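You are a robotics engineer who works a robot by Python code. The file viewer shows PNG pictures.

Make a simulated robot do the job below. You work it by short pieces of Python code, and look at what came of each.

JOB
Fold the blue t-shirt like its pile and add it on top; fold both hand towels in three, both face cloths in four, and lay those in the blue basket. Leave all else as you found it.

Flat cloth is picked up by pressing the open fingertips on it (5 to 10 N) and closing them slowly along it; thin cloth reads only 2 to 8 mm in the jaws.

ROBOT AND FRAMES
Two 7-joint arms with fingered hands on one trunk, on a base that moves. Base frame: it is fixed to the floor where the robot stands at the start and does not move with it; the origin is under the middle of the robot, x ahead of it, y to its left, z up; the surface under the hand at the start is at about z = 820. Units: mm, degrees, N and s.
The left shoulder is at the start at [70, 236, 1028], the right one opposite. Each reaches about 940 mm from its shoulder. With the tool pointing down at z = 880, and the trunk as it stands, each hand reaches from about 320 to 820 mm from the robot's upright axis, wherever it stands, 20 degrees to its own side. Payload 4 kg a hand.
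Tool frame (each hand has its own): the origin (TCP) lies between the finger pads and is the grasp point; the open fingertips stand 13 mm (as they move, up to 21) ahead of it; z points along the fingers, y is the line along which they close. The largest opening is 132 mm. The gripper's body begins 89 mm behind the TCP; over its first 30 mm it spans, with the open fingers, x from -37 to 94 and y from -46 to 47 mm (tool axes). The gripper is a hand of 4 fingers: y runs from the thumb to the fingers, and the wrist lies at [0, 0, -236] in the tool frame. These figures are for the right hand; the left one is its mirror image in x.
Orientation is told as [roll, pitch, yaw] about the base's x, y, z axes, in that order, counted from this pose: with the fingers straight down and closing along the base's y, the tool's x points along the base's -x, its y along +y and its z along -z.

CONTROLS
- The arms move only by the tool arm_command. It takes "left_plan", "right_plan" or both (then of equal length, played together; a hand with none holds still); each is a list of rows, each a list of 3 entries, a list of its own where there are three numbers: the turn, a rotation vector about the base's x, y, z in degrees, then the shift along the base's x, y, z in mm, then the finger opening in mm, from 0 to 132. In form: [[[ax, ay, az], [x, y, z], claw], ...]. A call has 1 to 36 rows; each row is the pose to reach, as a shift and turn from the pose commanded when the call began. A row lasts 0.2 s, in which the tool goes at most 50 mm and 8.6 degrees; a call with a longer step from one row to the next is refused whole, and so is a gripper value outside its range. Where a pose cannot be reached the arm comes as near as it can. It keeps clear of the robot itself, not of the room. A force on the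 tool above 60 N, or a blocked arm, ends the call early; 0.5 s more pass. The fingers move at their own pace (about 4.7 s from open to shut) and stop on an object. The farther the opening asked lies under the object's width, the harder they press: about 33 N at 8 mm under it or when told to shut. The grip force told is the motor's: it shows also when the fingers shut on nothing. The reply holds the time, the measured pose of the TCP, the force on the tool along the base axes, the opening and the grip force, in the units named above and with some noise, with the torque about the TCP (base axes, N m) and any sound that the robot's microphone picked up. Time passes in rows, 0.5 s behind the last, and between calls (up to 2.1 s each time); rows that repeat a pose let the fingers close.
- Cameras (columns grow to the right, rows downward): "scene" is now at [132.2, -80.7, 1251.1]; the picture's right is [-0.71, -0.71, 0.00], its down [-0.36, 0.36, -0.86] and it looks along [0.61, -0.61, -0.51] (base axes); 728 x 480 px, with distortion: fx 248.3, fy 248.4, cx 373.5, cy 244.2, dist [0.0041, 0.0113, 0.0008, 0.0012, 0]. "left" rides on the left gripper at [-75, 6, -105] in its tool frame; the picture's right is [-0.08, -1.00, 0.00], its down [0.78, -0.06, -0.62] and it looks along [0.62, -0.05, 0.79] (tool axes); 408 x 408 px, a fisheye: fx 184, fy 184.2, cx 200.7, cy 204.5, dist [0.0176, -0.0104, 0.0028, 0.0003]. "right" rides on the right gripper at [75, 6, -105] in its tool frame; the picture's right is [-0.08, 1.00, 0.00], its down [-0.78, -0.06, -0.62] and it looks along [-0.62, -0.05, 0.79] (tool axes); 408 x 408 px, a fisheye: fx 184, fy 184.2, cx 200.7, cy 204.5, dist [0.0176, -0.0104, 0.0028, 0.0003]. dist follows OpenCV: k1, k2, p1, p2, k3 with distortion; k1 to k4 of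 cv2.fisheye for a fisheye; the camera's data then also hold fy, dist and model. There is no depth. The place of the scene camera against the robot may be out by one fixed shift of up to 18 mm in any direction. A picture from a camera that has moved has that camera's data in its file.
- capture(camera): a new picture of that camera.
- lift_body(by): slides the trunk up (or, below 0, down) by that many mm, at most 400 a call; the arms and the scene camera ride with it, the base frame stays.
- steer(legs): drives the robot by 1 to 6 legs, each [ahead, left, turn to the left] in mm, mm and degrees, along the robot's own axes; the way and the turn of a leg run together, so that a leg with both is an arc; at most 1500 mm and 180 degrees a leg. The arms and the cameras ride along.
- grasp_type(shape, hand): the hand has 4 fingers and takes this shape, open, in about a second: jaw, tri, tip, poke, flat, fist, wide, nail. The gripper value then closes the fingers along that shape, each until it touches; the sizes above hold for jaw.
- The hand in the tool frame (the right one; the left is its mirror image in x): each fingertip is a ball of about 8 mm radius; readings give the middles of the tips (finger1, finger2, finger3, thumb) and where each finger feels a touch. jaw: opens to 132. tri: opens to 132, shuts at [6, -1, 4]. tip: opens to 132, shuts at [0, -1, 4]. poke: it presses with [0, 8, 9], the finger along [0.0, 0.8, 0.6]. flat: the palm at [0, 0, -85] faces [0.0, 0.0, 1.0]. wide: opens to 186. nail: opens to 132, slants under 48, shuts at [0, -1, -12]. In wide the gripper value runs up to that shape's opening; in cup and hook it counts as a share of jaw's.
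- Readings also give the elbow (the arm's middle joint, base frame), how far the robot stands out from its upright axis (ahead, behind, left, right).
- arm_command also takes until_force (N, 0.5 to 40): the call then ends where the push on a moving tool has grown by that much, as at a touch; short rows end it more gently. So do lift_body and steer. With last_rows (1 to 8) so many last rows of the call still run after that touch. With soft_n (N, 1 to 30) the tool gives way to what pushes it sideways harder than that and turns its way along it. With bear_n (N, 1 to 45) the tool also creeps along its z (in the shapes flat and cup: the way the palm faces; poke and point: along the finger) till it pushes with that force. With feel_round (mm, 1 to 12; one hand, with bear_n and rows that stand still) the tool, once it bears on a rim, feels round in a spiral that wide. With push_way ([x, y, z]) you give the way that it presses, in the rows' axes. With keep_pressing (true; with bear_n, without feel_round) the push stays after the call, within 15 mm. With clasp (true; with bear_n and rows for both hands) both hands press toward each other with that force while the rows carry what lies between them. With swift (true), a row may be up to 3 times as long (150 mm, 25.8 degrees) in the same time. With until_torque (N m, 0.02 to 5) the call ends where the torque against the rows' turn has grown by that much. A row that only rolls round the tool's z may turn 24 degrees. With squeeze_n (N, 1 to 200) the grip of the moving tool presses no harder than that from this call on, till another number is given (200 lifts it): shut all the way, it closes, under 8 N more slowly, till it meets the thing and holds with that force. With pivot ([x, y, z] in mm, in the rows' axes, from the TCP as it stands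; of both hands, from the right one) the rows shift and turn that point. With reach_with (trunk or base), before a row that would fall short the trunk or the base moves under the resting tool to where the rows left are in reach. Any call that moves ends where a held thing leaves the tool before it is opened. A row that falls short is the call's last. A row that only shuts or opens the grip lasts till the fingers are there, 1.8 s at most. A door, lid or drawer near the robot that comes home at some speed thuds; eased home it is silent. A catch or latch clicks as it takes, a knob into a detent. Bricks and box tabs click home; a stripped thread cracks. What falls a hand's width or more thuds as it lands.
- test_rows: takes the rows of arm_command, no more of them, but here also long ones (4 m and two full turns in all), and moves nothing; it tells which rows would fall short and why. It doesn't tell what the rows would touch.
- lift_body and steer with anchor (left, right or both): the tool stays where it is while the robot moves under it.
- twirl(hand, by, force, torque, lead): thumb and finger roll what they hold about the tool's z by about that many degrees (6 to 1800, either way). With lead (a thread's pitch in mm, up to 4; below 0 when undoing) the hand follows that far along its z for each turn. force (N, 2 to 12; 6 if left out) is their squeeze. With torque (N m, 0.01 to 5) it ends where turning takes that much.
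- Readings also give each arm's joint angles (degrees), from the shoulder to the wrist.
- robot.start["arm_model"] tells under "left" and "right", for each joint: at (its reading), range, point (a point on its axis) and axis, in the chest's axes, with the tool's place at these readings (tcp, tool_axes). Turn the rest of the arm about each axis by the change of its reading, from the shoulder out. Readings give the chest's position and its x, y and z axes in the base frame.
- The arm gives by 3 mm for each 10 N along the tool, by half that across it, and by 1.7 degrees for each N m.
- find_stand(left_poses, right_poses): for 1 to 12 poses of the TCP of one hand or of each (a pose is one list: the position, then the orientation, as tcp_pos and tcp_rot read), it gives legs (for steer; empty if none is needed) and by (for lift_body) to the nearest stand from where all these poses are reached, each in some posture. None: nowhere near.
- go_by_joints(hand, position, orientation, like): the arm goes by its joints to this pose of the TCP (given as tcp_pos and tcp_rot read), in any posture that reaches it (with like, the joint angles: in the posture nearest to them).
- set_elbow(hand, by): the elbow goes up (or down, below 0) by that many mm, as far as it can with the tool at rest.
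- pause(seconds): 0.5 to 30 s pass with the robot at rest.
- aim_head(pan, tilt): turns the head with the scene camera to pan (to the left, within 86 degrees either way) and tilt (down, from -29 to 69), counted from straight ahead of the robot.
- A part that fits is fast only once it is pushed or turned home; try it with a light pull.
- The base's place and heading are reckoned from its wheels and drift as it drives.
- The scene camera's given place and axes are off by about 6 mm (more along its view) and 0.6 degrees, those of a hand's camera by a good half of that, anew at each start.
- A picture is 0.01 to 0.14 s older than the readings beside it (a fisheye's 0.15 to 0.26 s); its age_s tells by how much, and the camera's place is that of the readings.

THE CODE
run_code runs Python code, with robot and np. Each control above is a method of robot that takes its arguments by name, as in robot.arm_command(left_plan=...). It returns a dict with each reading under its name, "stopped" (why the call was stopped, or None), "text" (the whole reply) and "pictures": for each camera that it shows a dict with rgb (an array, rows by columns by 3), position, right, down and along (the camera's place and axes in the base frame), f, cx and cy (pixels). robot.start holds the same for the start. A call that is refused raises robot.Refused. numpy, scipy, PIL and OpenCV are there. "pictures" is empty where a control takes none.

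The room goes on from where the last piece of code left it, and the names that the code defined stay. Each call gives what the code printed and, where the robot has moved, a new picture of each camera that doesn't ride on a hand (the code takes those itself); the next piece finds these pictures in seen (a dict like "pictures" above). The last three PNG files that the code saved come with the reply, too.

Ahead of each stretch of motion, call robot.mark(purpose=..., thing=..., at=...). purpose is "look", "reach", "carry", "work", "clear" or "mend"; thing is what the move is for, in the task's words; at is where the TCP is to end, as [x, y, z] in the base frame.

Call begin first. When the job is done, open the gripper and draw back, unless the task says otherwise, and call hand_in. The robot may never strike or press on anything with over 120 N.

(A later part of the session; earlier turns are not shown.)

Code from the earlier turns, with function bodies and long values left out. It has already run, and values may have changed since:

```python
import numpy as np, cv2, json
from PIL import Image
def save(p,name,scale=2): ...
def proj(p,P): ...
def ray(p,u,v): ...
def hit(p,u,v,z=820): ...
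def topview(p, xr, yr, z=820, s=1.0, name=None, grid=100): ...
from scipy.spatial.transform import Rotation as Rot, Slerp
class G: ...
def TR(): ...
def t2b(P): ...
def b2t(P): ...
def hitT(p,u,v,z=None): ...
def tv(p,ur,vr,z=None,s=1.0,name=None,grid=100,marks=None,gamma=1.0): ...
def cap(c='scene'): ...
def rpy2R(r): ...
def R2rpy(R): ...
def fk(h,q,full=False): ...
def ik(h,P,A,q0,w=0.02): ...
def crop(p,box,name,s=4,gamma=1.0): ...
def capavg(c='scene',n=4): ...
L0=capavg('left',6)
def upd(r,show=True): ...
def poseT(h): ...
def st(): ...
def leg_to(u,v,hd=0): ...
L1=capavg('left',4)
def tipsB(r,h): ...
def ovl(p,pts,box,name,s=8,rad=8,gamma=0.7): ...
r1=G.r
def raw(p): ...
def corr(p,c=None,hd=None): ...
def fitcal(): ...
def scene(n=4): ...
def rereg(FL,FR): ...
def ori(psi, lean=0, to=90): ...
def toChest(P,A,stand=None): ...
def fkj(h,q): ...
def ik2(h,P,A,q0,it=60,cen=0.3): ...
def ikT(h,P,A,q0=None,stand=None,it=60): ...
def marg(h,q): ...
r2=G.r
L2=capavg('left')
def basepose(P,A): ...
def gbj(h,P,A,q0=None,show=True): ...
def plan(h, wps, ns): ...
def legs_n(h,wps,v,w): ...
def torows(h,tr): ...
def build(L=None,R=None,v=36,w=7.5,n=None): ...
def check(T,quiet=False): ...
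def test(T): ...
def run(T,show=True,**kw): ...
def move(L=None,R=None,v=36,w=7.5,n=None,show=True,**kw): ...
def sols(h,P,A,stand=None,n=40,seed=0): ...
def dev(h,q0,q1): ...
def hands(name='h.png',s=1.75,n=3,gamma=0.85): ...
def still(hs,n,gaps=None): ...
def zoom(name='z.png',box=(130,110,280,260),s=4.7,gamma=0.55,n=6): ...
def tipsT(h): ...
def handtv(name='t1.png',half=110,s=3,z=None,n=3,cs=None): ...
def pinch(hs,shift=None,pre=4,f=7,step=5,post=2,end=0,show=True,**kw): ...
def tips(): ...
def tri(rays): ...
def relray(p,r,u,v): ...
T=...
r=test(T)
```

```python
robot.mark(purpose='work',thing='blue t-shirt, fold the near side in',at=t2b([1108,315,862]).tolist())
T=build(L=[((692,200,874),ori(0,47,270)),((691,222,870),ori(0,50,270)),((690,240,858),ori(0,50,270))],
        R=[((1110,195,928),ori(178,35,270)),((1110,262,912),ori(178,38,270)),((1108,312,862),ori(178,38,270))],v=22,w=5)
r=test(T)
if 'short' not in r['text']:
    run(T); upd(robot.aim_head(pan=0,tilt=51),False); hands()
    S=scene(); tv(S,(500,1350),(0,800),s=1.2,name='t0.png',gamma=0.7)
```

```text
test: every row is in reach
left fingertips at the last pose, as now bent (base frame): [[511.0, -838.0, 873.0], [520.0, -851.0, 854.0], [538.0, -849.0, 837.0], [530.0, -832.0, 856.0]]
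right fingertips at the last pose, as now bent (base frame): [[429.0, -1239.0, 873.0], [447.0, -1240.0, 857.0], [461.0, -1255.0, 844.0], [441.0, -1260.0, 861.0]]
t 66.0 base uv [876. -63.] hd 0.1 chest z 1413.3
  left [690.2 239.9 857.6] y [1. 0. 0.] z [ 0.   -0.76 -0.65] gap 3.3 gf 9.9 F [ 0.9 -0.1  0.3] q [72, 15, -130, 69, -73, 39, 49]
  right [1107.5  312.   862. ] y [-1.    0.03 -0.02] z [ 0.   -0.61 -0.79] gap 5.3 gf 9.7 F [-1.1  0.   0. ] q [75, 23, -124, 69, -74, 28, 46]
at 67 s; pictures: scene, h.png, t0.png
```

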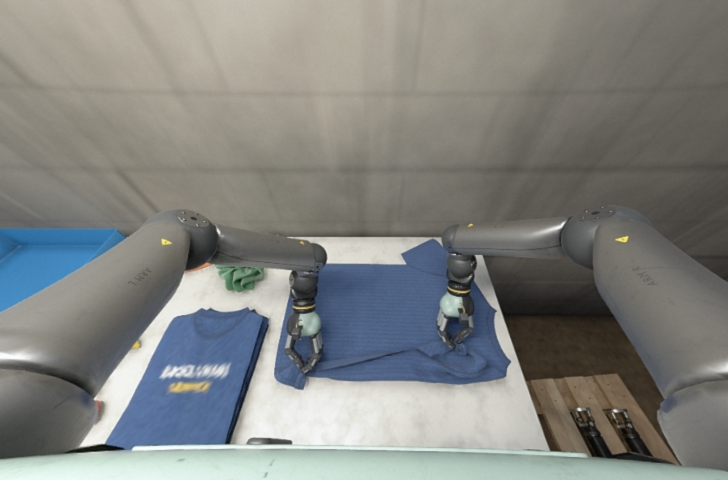

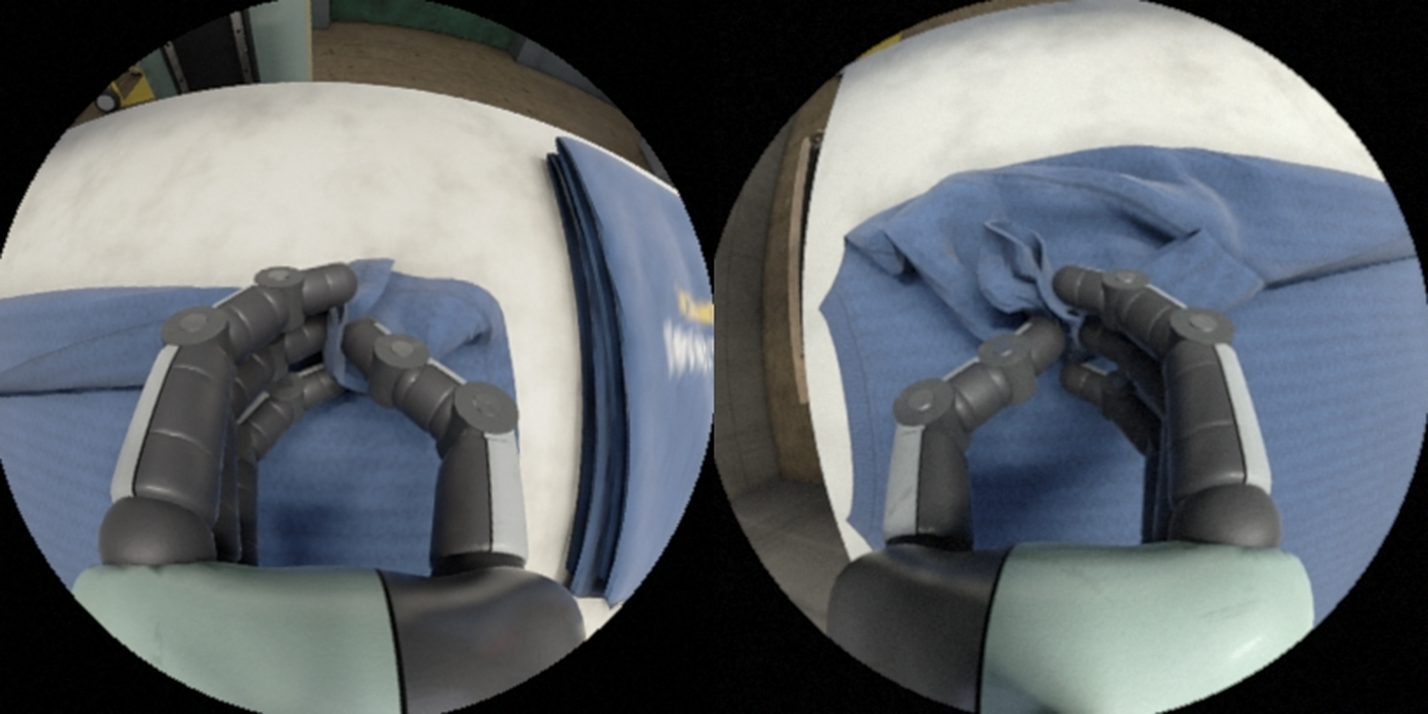

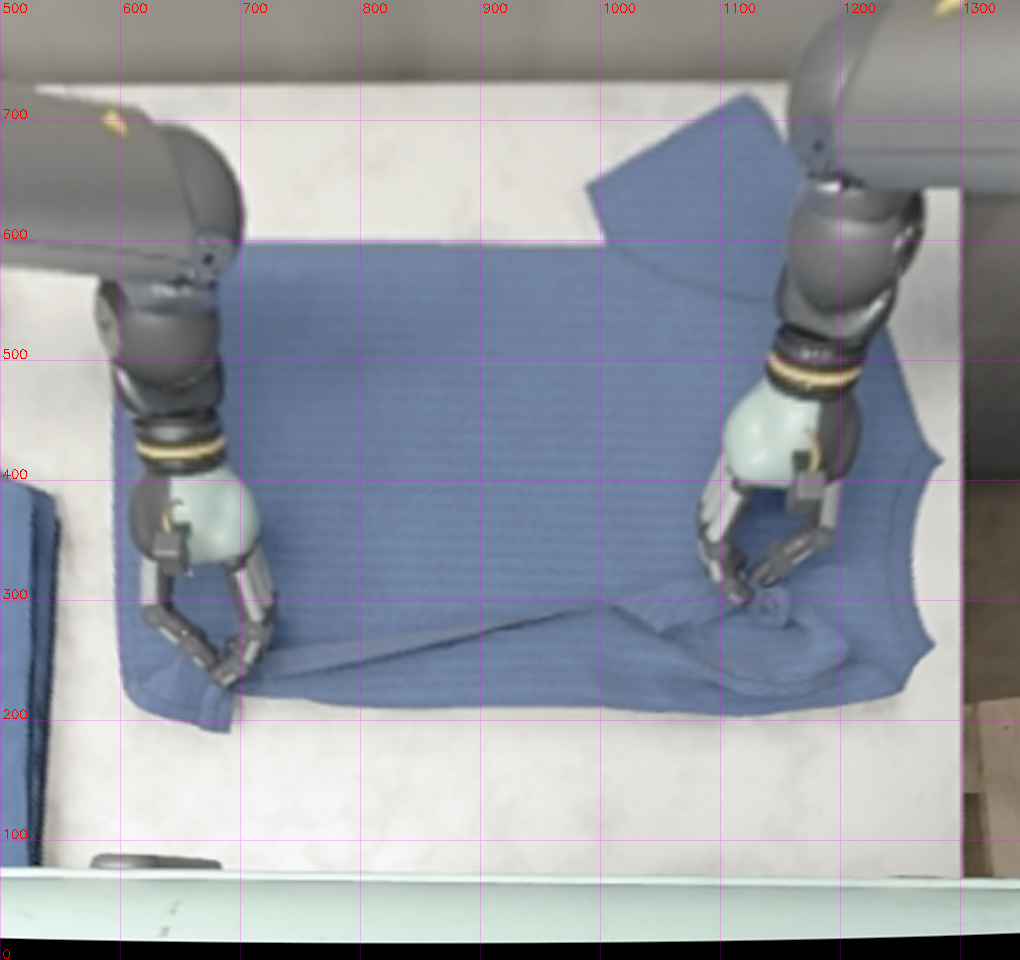

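```python
move(L=[((686,246,857),None,0)],R=[((1108,335,858),None,0)],n=[3],show=False)
robot.mark(purpose='clear',thing='blue t-shirt',at=t2b([640,420,960]).tolist())
move(L=[((676,252,858),None,45),((668,290,890),ori(0,40,270),60),((640,420,960),ori(0,0),70)],R=[((1112,342,860),None,45),((1114,375,895),ori(178,28,270),60),((1130,480,960),ori(180,0),70)],n=[8,4,6])
hands()
S=scene(); tv(S,(500,1350),(0,800),s=1.2,name='t0.png',gamma=0.7)
```

```text
t 72.6 base uv [876. -63.] hd 0.1 chest z 1412.9
  left [639.3 419.4 960.2] y [ 1. -0.  0.] z [-0. -0. -1.] gap 64.2 gf 0.0 F [-0.1 -0.3  0.1] q [94, 41, -122, 105, -60, -4, 62]
  right [1129.1  479.7  959.9] y [-1.    0.01  0.  ] z [-0. -0. -1.] gap 65.1 gf 0.2 F [ 0.2 -0.2 -0.1] q [92, 39, -119, 91, -62, 1, 52]
at 73 s; pictures: scene, h.png, t0.png
```

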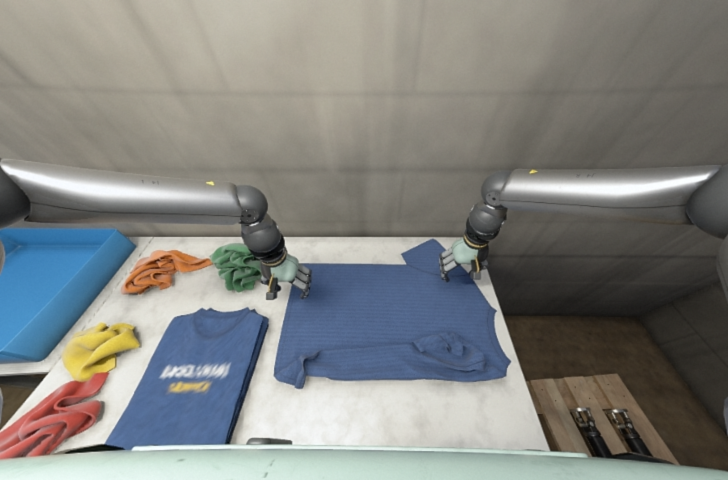

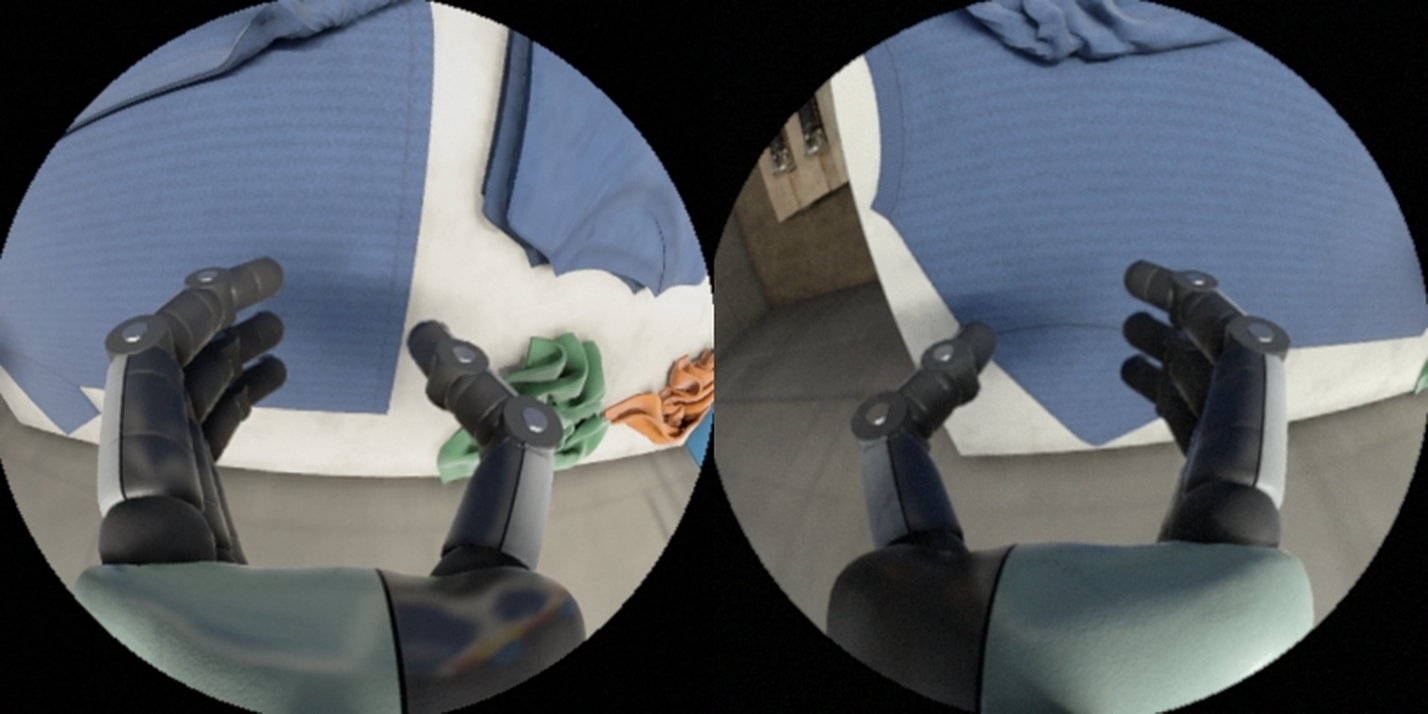

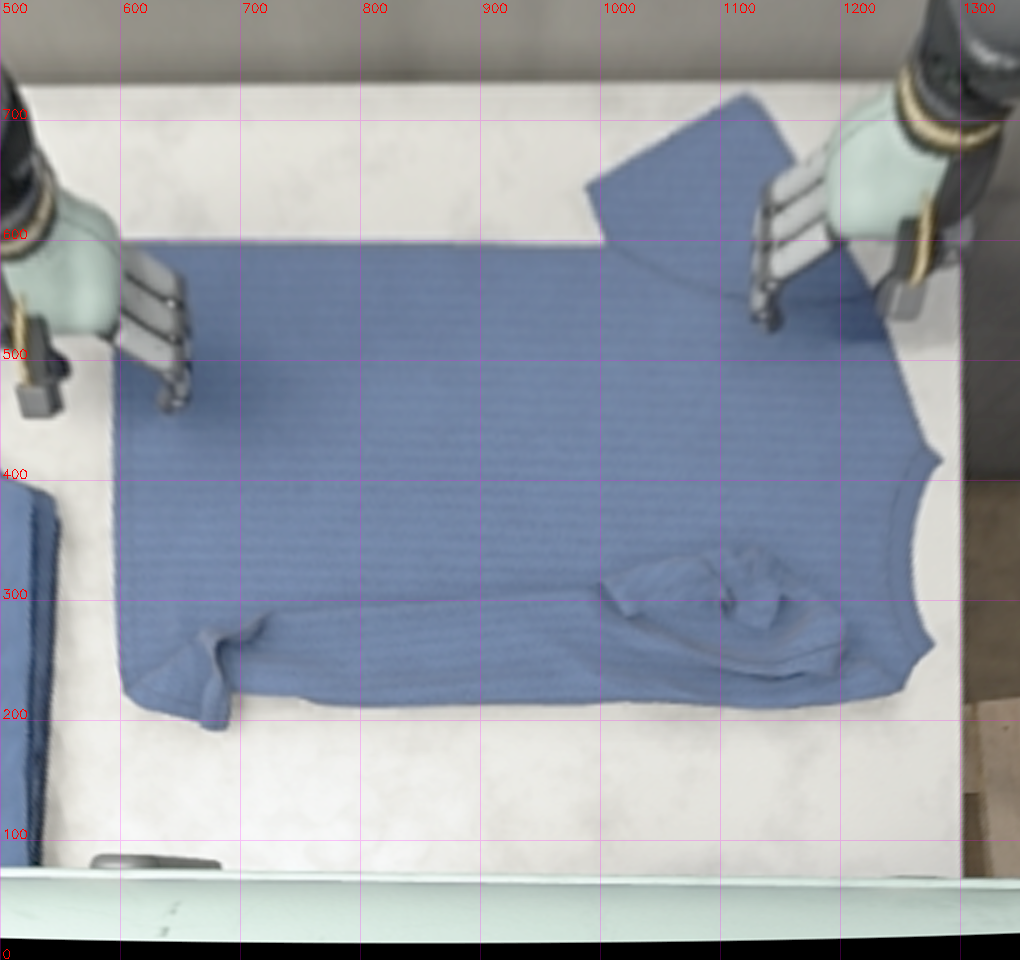

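```python
S=scene(10)
a=tv(S,(570,790),(150,370),s=3,grid=50,gamma=0.8); b=tv(S,(970,1300),(160,380),s=3,grid=50,gamma=0.8)
def enh(a,lo=2,hi=98):
    g=a.astype(float); m=(g[...,2]>g[...,0]+15); l,h=np.percentile(g[m],lo),np.percentile(g[m],hi)
    return np.clip((g-l)/(h-l)*230+10,0,255).astype(np.uint8)
Image.fromarray(np.hstack([enh(a)[:660],enh(b)[:660]])).save('t0.png')
crop(G.L,(40,0,260,90),'c0.png',5,0.8); crop(G.R,(110,0,330,60),'c1.png',5,0.8)
```

```text
at 73 s; pictures: t0.png, c0.png, c1.png
```

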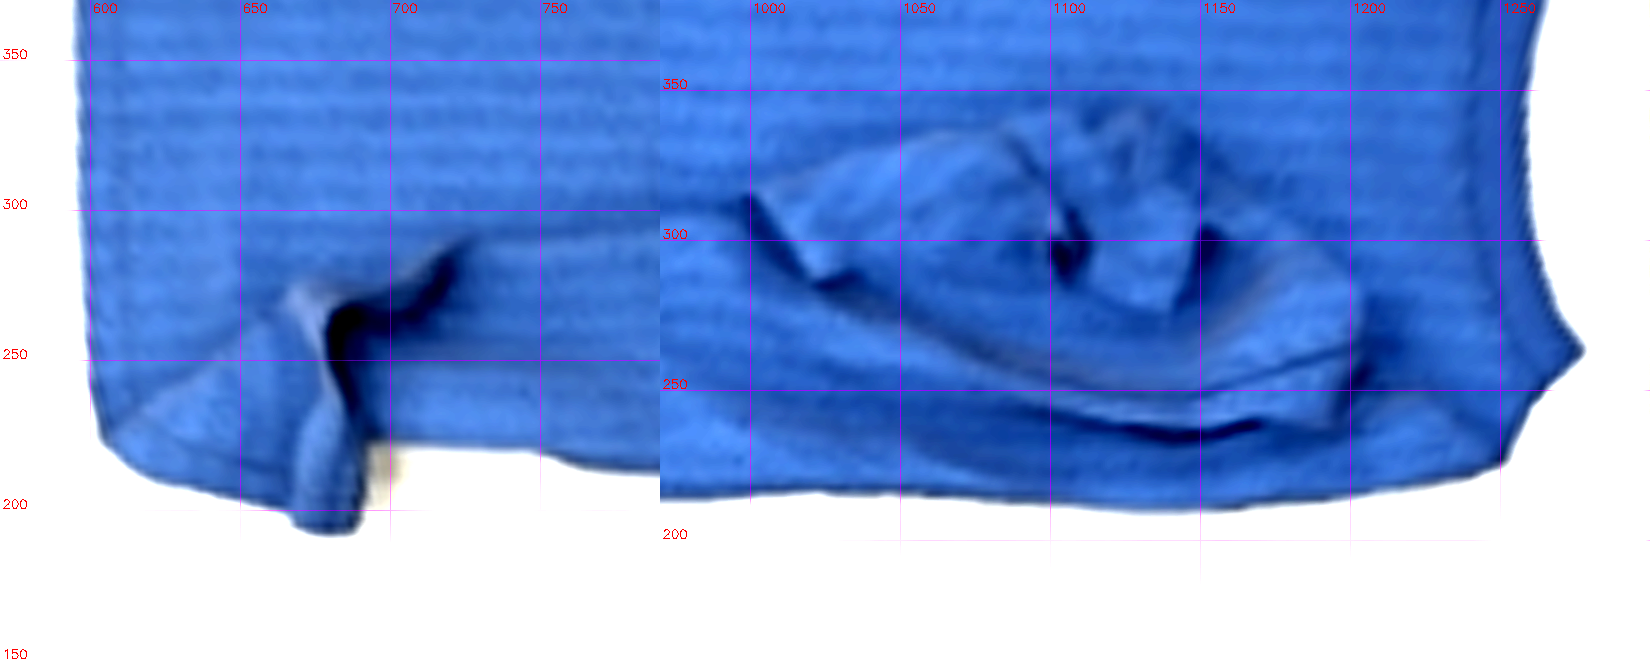

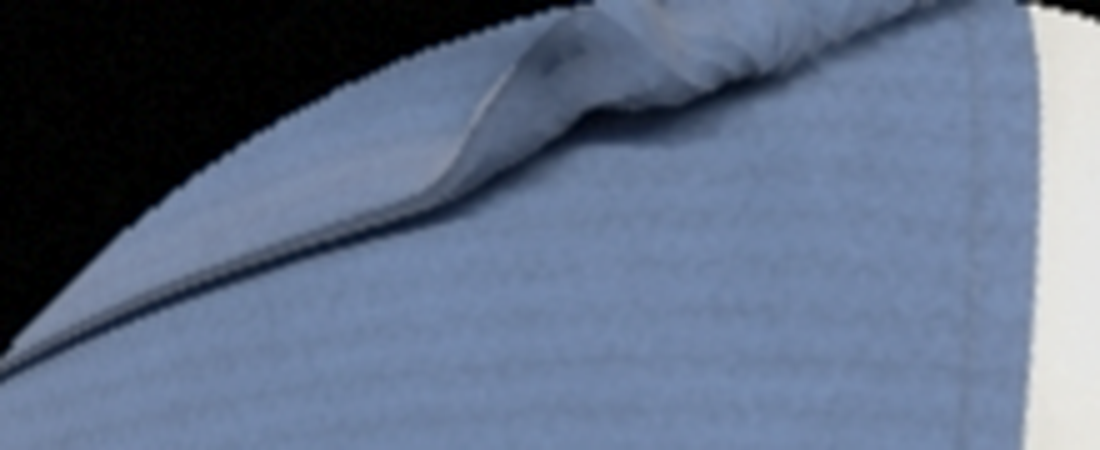

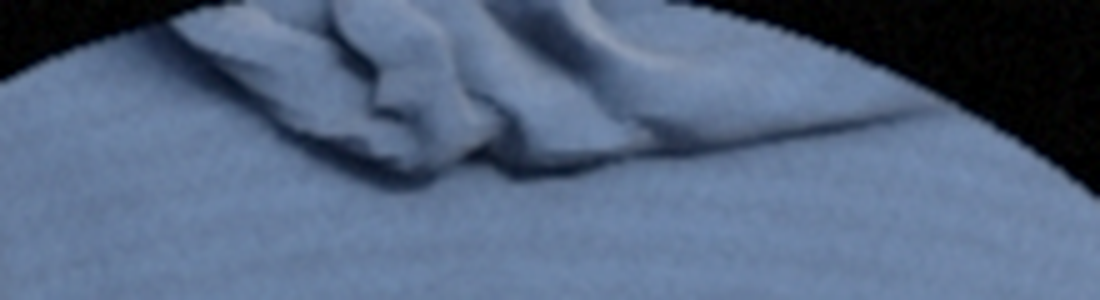

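```python
robot.mark(purpose='mend',thing='blue t-shirt, straighten hem corner and sleeve',at=t2b([683,203,885]).tolist())
for h in ('left','right'):
    upd(robot.grasp_type(shape='tip',hand=h),False); G.gap[h]=132
tips()
move(L=[((683,203,890),ori(0),45)],R=[((1128,285,900),ori(180),45)],n=[16])
tips(); hands(); handtv(z=832)
```

```text
left [[-22.8, 102.1, -11.8], [-0.4, 74.3, 5.1], [23.2, 101.7, -12.0], [0.3, -76.1, 4.4]] Tq [ 0.07 -0.02  0.01] []
right [[23.0, 97.3, -6.5], [0.3, 72.3, 6.5], [-22.4, 95.5, -7.3], [-0.2, -72.4, 4.6]] Tq [-0.02 -0.01  0.  ] []
t 78.2 base uv [876. -63.] hd 0.1 chest z 1412.8
  left [683.6 203.3 889.6] y [ 1. -0. -0.] z [-0. -0. -1.] gap 46.4 gf 0.1 F [ 0.  -0.1  0.2] q [75, 41, -124, 129, -60, -36, 82]
  right [1128.3  284.7  900.4] y [-1. -0.  0.] z [-0. -0. -1.] gap 44.2 gf 0.0 F [0. 0. 0.] q [82, 52, -124, 121, -56, -24, 63]
left [[-23.1, 99.1, -8.6], [-0.3, 30.3, 4.9], [23.7, 99.5, -10.1], [-0.5, -32.7, 4.5]] Tq [0.01 0.   0.  ] []
right [[23.3, 99.6, -10.0], [-0.5, 30.4, 5.4], [-22.6, 101.1, -11.5], [-0.1, -31.8, 4.2]] Tq [-0.    0.01 -0.01] []
at 78 s; pictures: scene, h.png, t1.png
```

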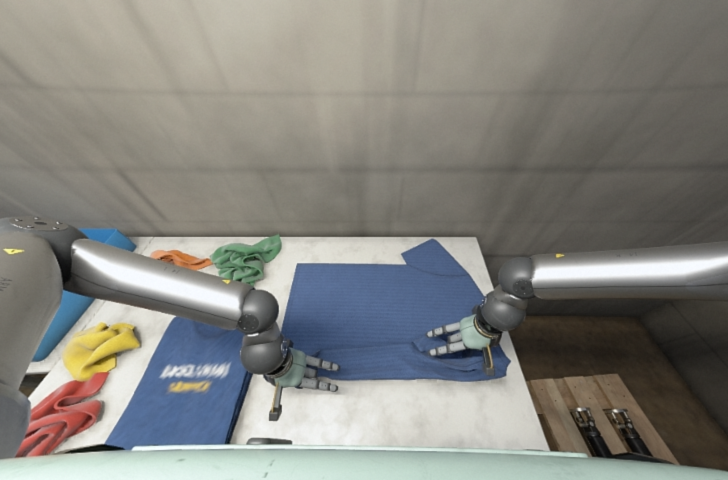

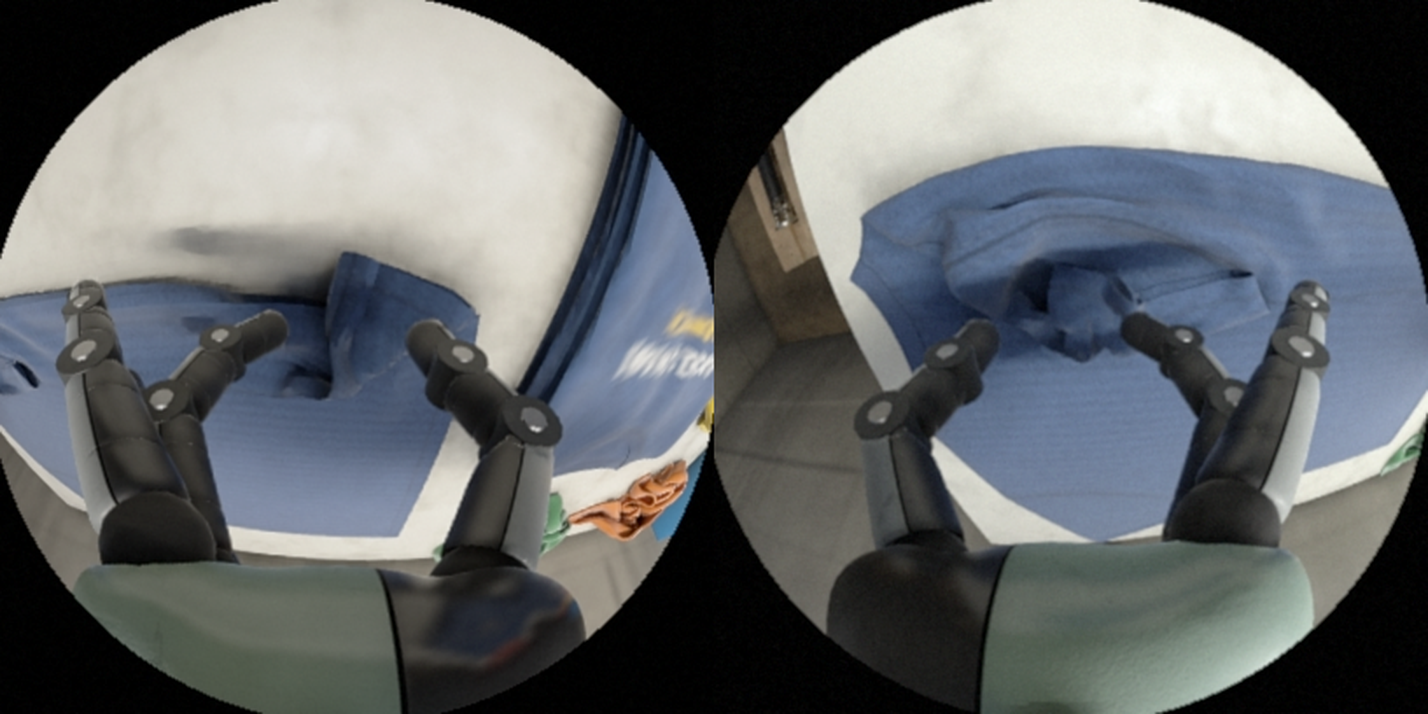

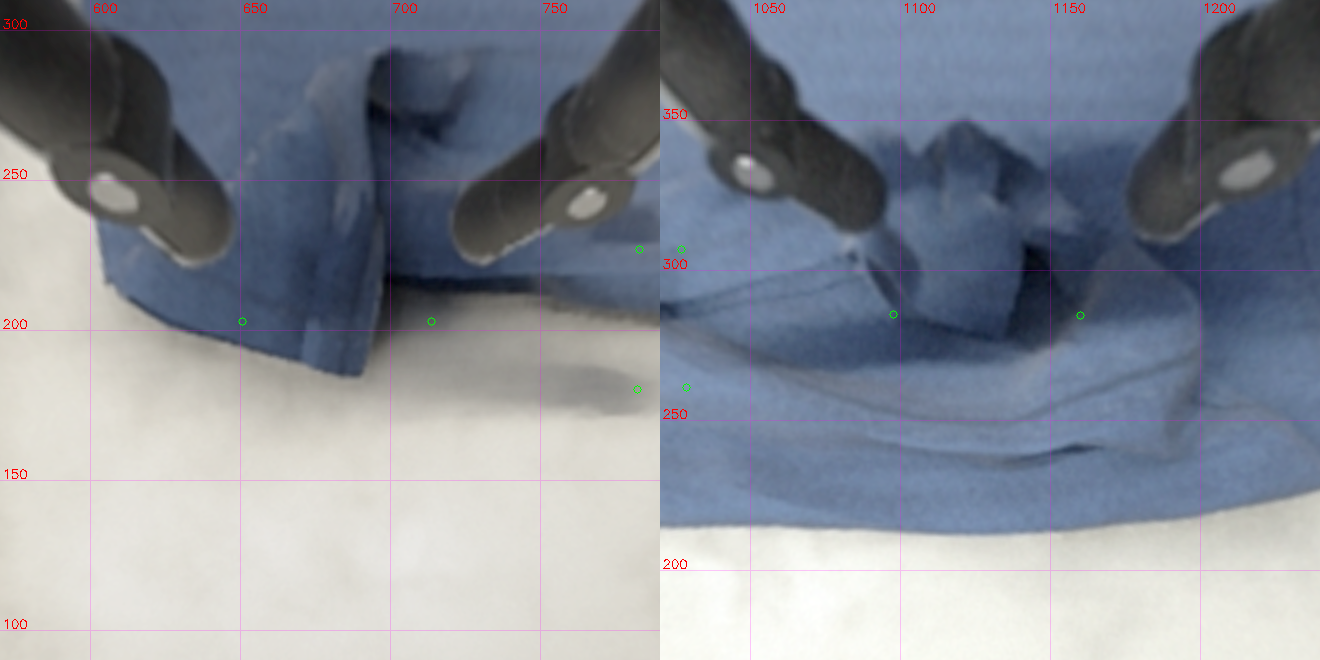

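```python
def down(h,dz,f=1.5,step=4):
    P,A=poseT(h); n=int(np.ceil(dz/step))
    return run({h:[(P-[0,0,dz*(i+1)/n],A,G.gap[h]) for i in range(n)]},False,until_force=f)
move(L=[((682,204,838),None,45)],R=[((1121,294,858),None,42)],n=[4],show=False)
down('right',20); print(poseT('right')[0],G.r['stopped'])
down('left',10); print(poseT('left')[0],G.r['stopped'])
Pl=poseT('left')[0]; Pr=poseT('right')[0]
move(L=[(Pl,None,6),(Pl,None,0)],R=[(Pr+[0,0,1],None,6),(Pr+[0,0,1],None,0)],n=[8,3],squeeze_n=10)
tips(); zoom(box=(110,100,300,290),s=3.7)
```

```text
[1120.60956256  294.13411521  842.1       ] stopped in row 5 (right hand): the force on the tool changed by as much as was asked; the commanded pose now lies on the row's line, as far along as the tool got
[683.2521164  204.11720412 834.5       ] stopped in row 3 (left hand): the force on the tool changed by as much as was asked; the commanded pose now lies on the row's line, as far along as the tool got
t 87.5 base uv [876. -63.] hd 0.1 chest z 1413.1
  left [683.4 204.3 834.5] y [ 1. -0.  0.] z [-0. -0. -1.] gap 8.1 gf 10.2 F [ 0.1 -0.4  0.6] q [68, 40, -125, 120, -52, -38, 72]
  right [1120.7  293.6  843.2] y [-1.   -0.01  0.  ] z [ 0. -0. -1.] gap 10.1 gf 9.8 F [-0.3 -0.1  0.3] q [73, 48, -122, 111, -51, -26, 58]
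left [[-23.3, 77.6, 4.1], [0.4, 7.2, 2.9], [23.5, 80.0, 2.8], [0.1, -11.0, 2.3]] Tq [ 0.07 -0.02  0.  ] []
right [[23.7, 79.3, 3.0], [0.0, 7.1, 1.5], [-23.0, 79.2, 3.3], [0.3, -12.4, 1.7]] Tq [0.03 0.01 0.01] []
at 88 s; pictures: scene, z.png
```

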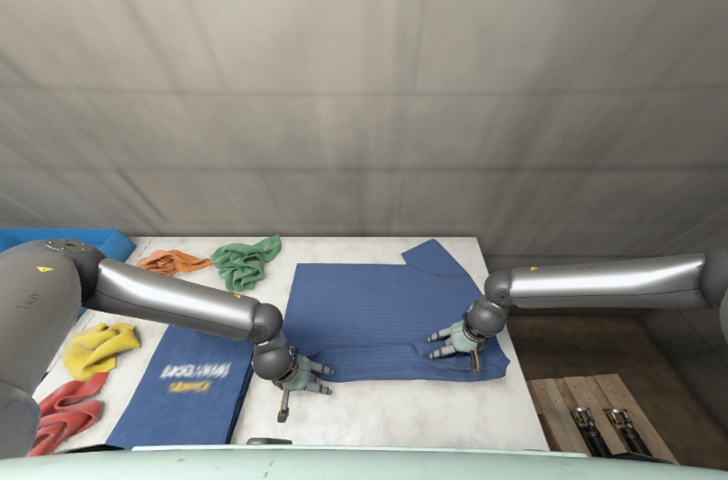

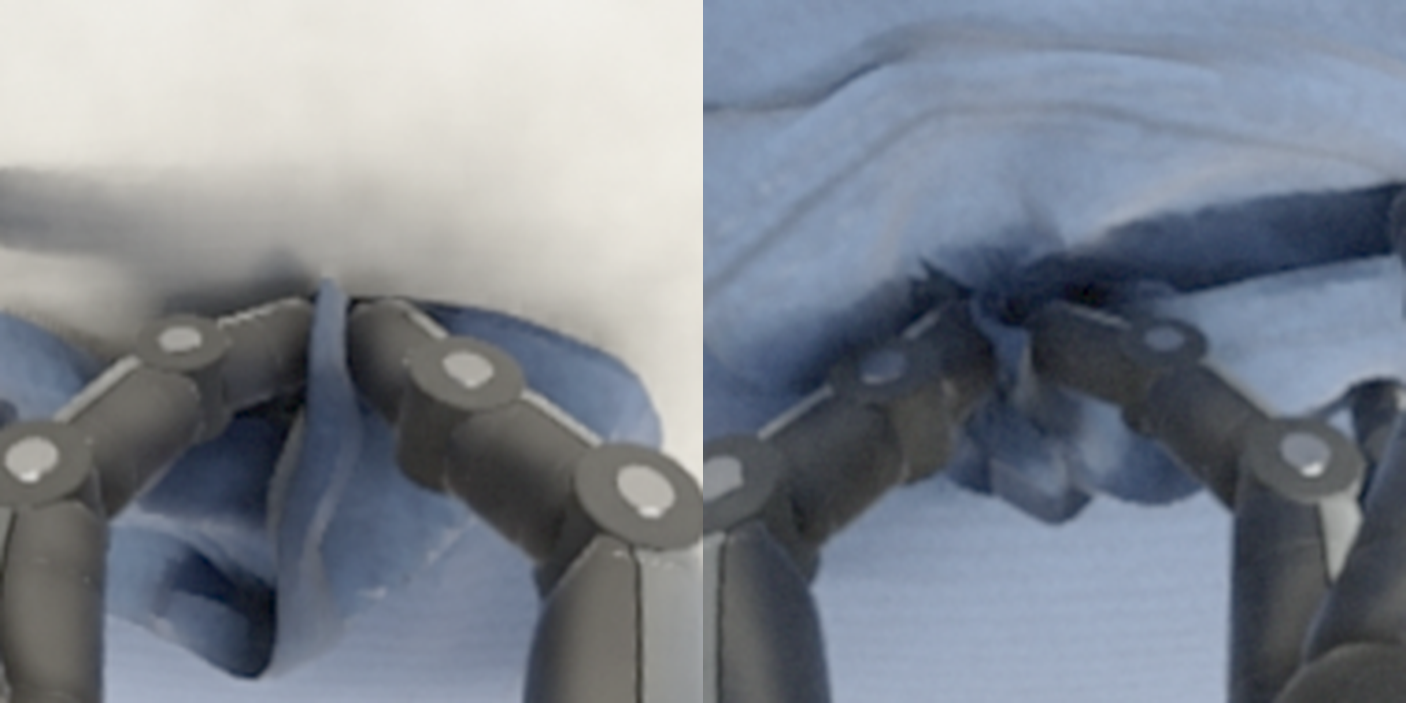

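```python
move(L=[((672,222,872),ori(0,5,300),0),((642,262,885),ori(0,18,300),0)],R=[((1120,312,880),ori(180,5,270),0),((1120,360,895),ori(180,15,270),0)],v=18,w=5)
hands(); S=scene(); tv(S,(500,1350),(100,600),s=1.6,name='t0.png',gamma=0.7)
```

```text
t 89.4 base uv [876. -63.] hd 0.1 chest z 1413.1
  left [641.5 262.  884.7] y [0.99 0.02 0.16] z [ 0.16 -0.27 -0.95] gap 7.9 gf 10.1 F [-0.3 -0.3  0.2] q [77, 51, -119, 111, -56, -3, 56]
  right [1119.6  359.7  894.9] y [-1.  0.  0.] z [-0.   -0.26 -0.97] gap 10.1 gf 10.4 F [-0.2 -0.2 -0.3] q [80, 39, -116, 94, -67, 2, 54]
at 90 s; pictures: scene, h.png, t0.png
```

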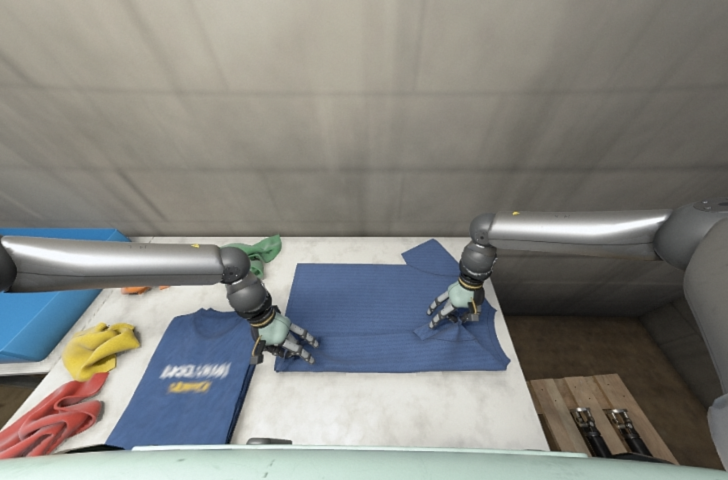

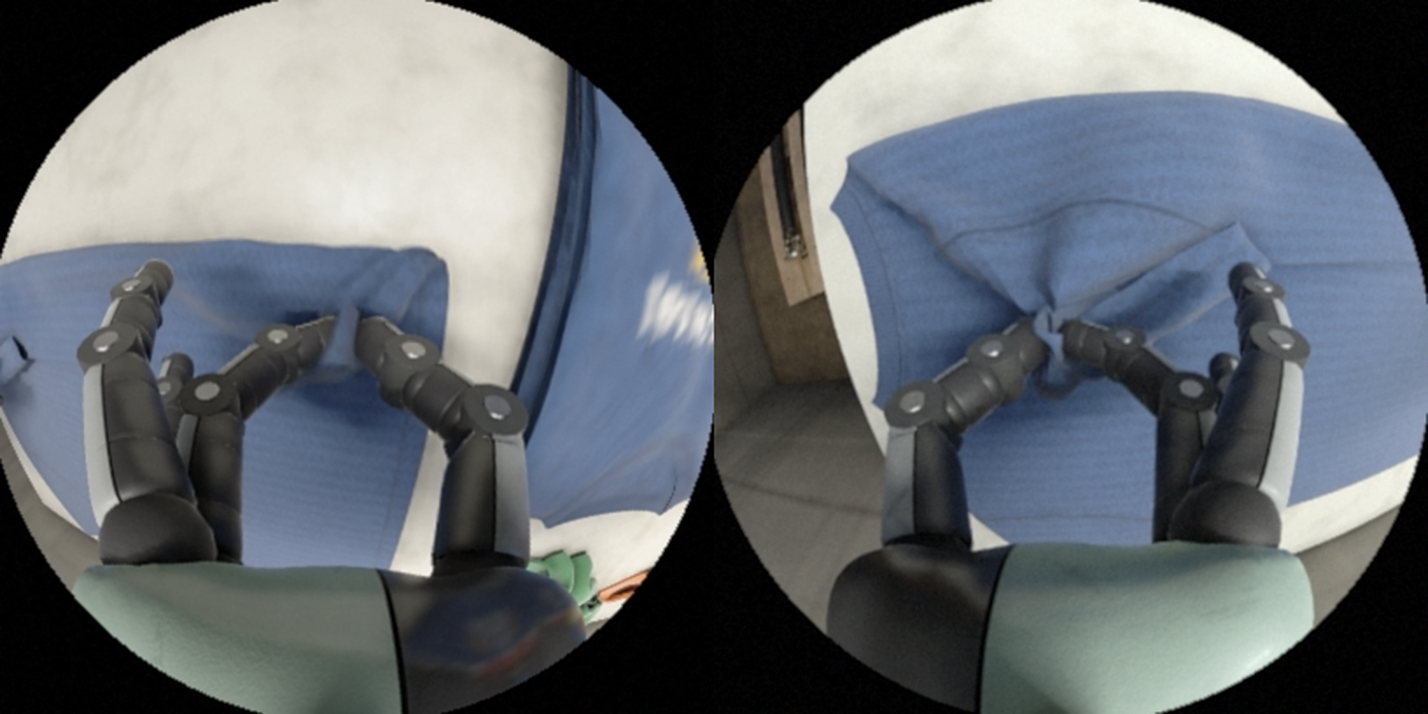

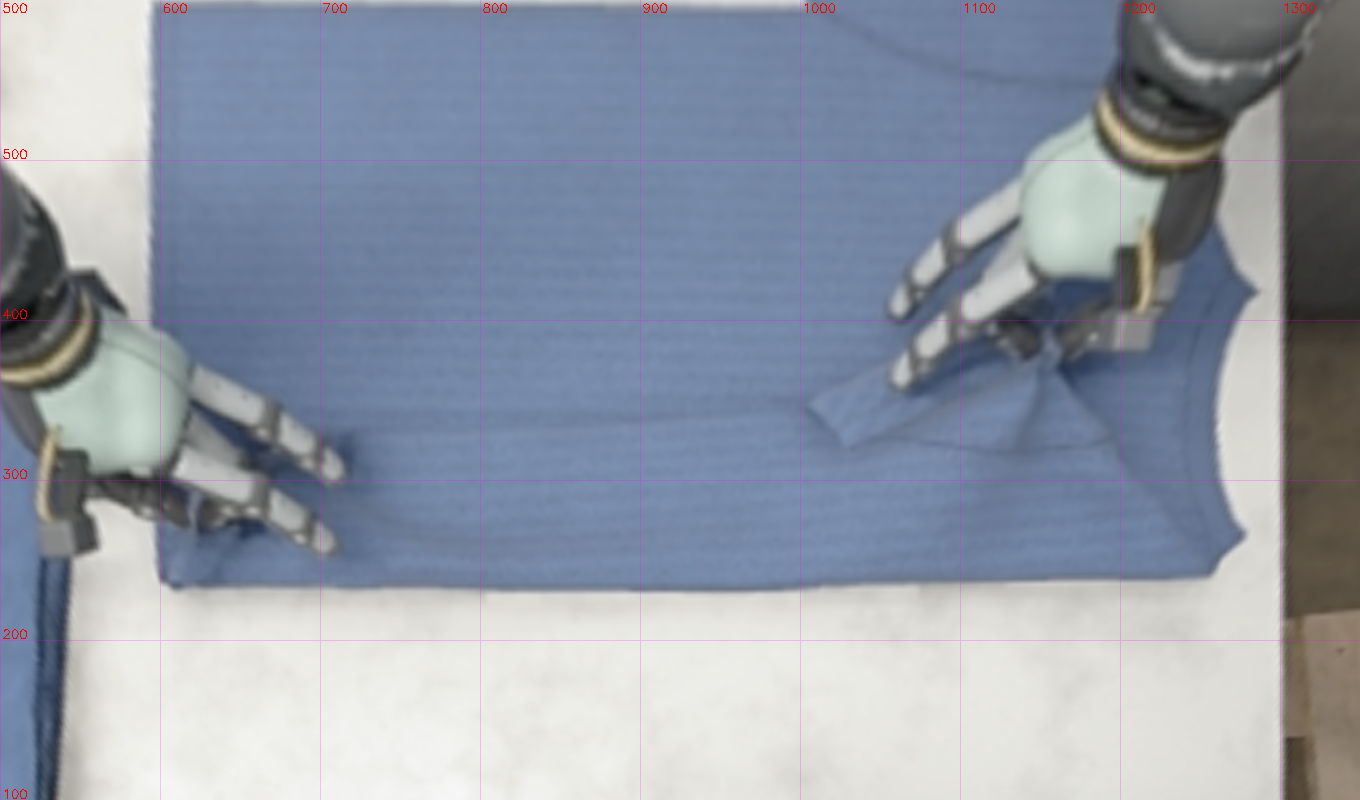

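```python
move(L=[((632,232,888),ori(0,15,285),0),((624,190,880),ori(0,10,270),0),((622,165,862),ori(0,5,270),0)],
     R=[((1126,285,945),ori(180,12,270),0),((1132,185,945),ori(180,8,270),0),((1136,115,895),ori(180,0,270),0)],v=24,w=5)
hands(); S=scene(); tv(S,(500,1350),(50,650),s=1.6,name='t0.png',gamma=0.7)
```

```text
t 93.0 base uv [876. -63.] hd 0.1 chest z 1413.0
  left [622.  165.1 861.9] y [ 1.  0. -0.] z [-0.   -0.09 -1.  ] gap 7.9 gf 9.7 F [ 0.1 -0.3 -0.2] q [68, 55, -124, 127, -54, -35, 64]
  right [1136.6  116.   895.1] y [-1. -0.  0.] z [ 0.  0. -1.] gap 10.1 gf 10.0 F [-0.5  0.1 -0.1] q [64, 64, -124, 139, -52, -50, 60]
at 93 s; pictures: scene, h.png, t0.png
```

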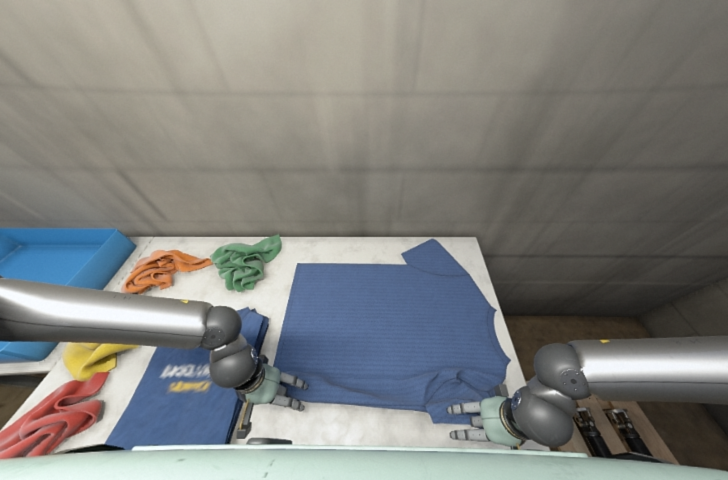

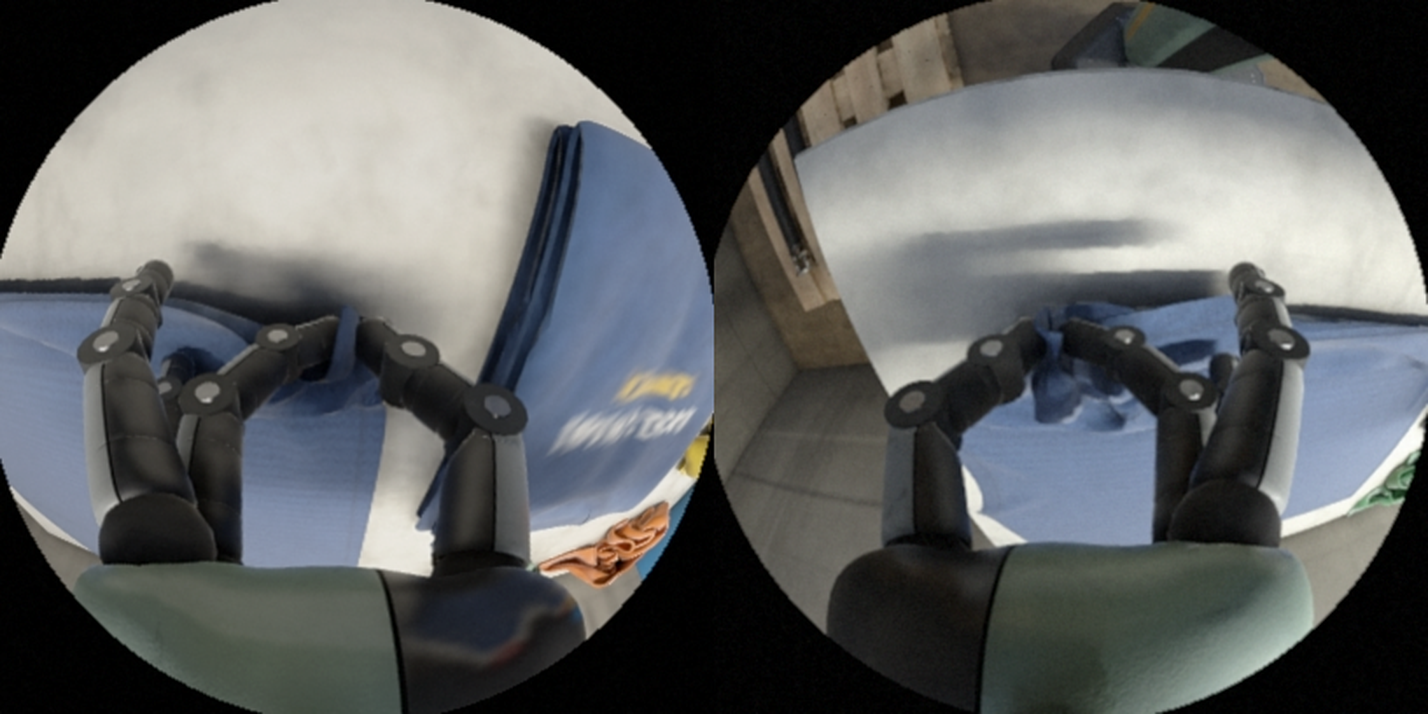

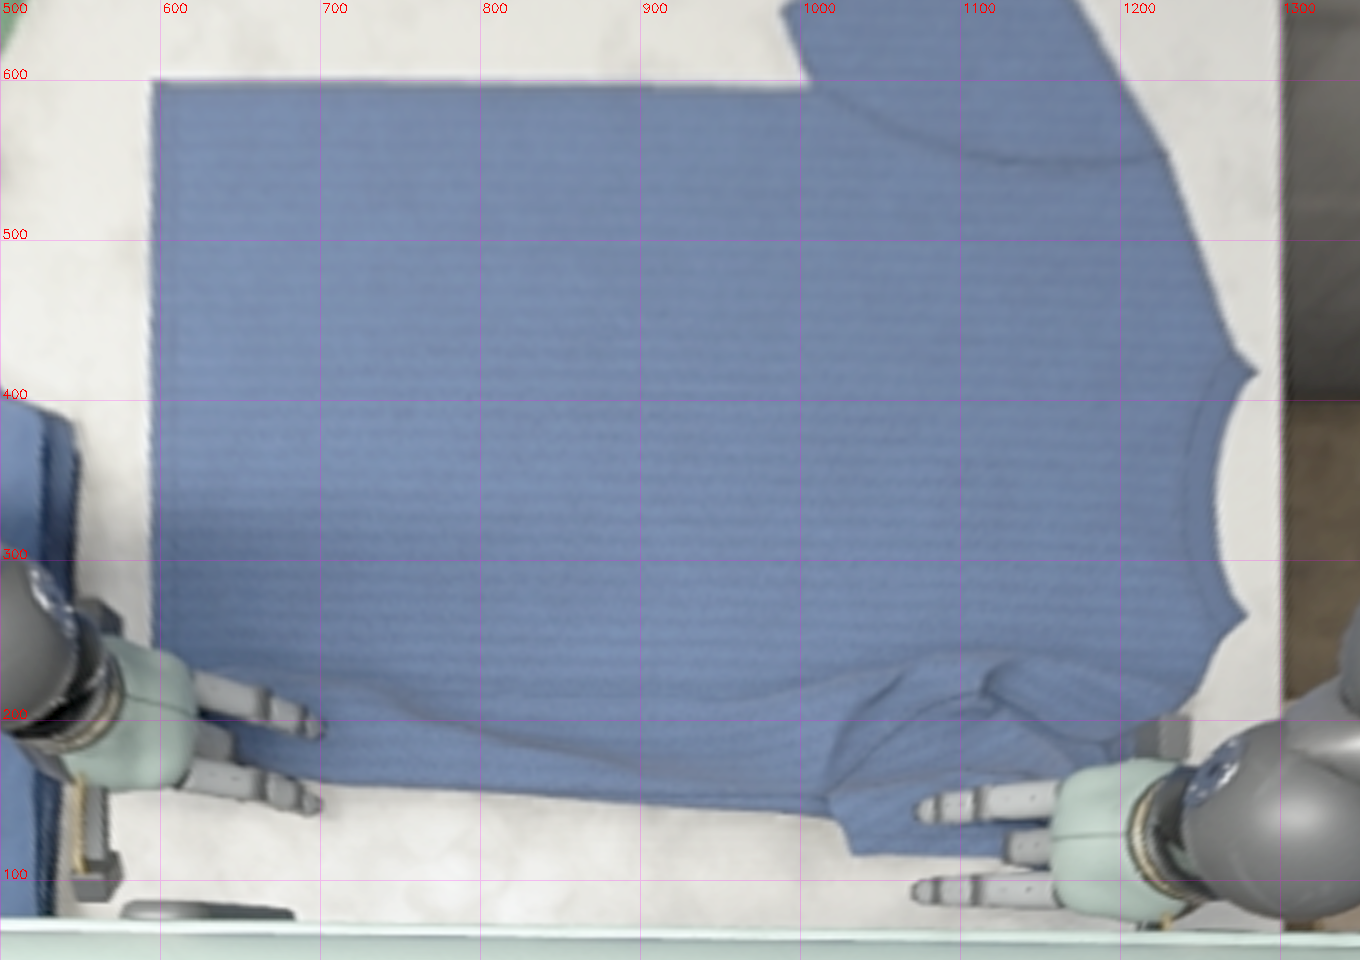

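```python
T=build(L=[((615,150,856),ori(0),0),((612,142,852),None,0)],R=[((1142,80,868),ori(180,10,270),0),((1142,62,850),ori(180,14,270),0)],v=18,w=5)
r=test(T)
if 'short' not in r['text']:
    run(T,False)
    move(R=[((1142,60,850),None,50),((1135,62,885),ori(180,14,270),50)],n=[9,3])
    hands(); handtv(z=826,cs=[(640,160),(1110,90)],half=130,s=2.6)
```

```text
test: every row is in reach
left fingertips at the last pose, as now bent (base frame): [[416.0, -794.0, 848.0], [463.0, -737.0, 849.0], [458.0, -811.0, 849.0], [469.0, -720.0, 850.0]]
right fingertips at the last pose, as now bent (base frame): [[205.0, -1114.0, 852.0], [201.0, -1188.0, 848.0], [247.0, -1130.0, 841.0], [194.0, -1206.0, 848.0]]
t 100.0 base uv [876. -63.] hd 0.1 chest z 1412.5
  left [611.4 142.1 851.7] y [1.   0.   0.01] z [ 0.01  0.   -1.  ] gap 7.9 gf 10.6 F [ 0.4 -0.1  0.2] q [60, 62, -123, 130, -45, -46, 53]
  right [1135.2   62.7  884.2] y [-1.  0. -0.] z [ 0.   -0.24 -0.97] gap 48.2 gf 0.2 F [-0.2 -0.2 -0.2] q [59, 61, -120, 136, -60, -37, 67]
at 100 s; pictures: scene, h.png, t1.png
```

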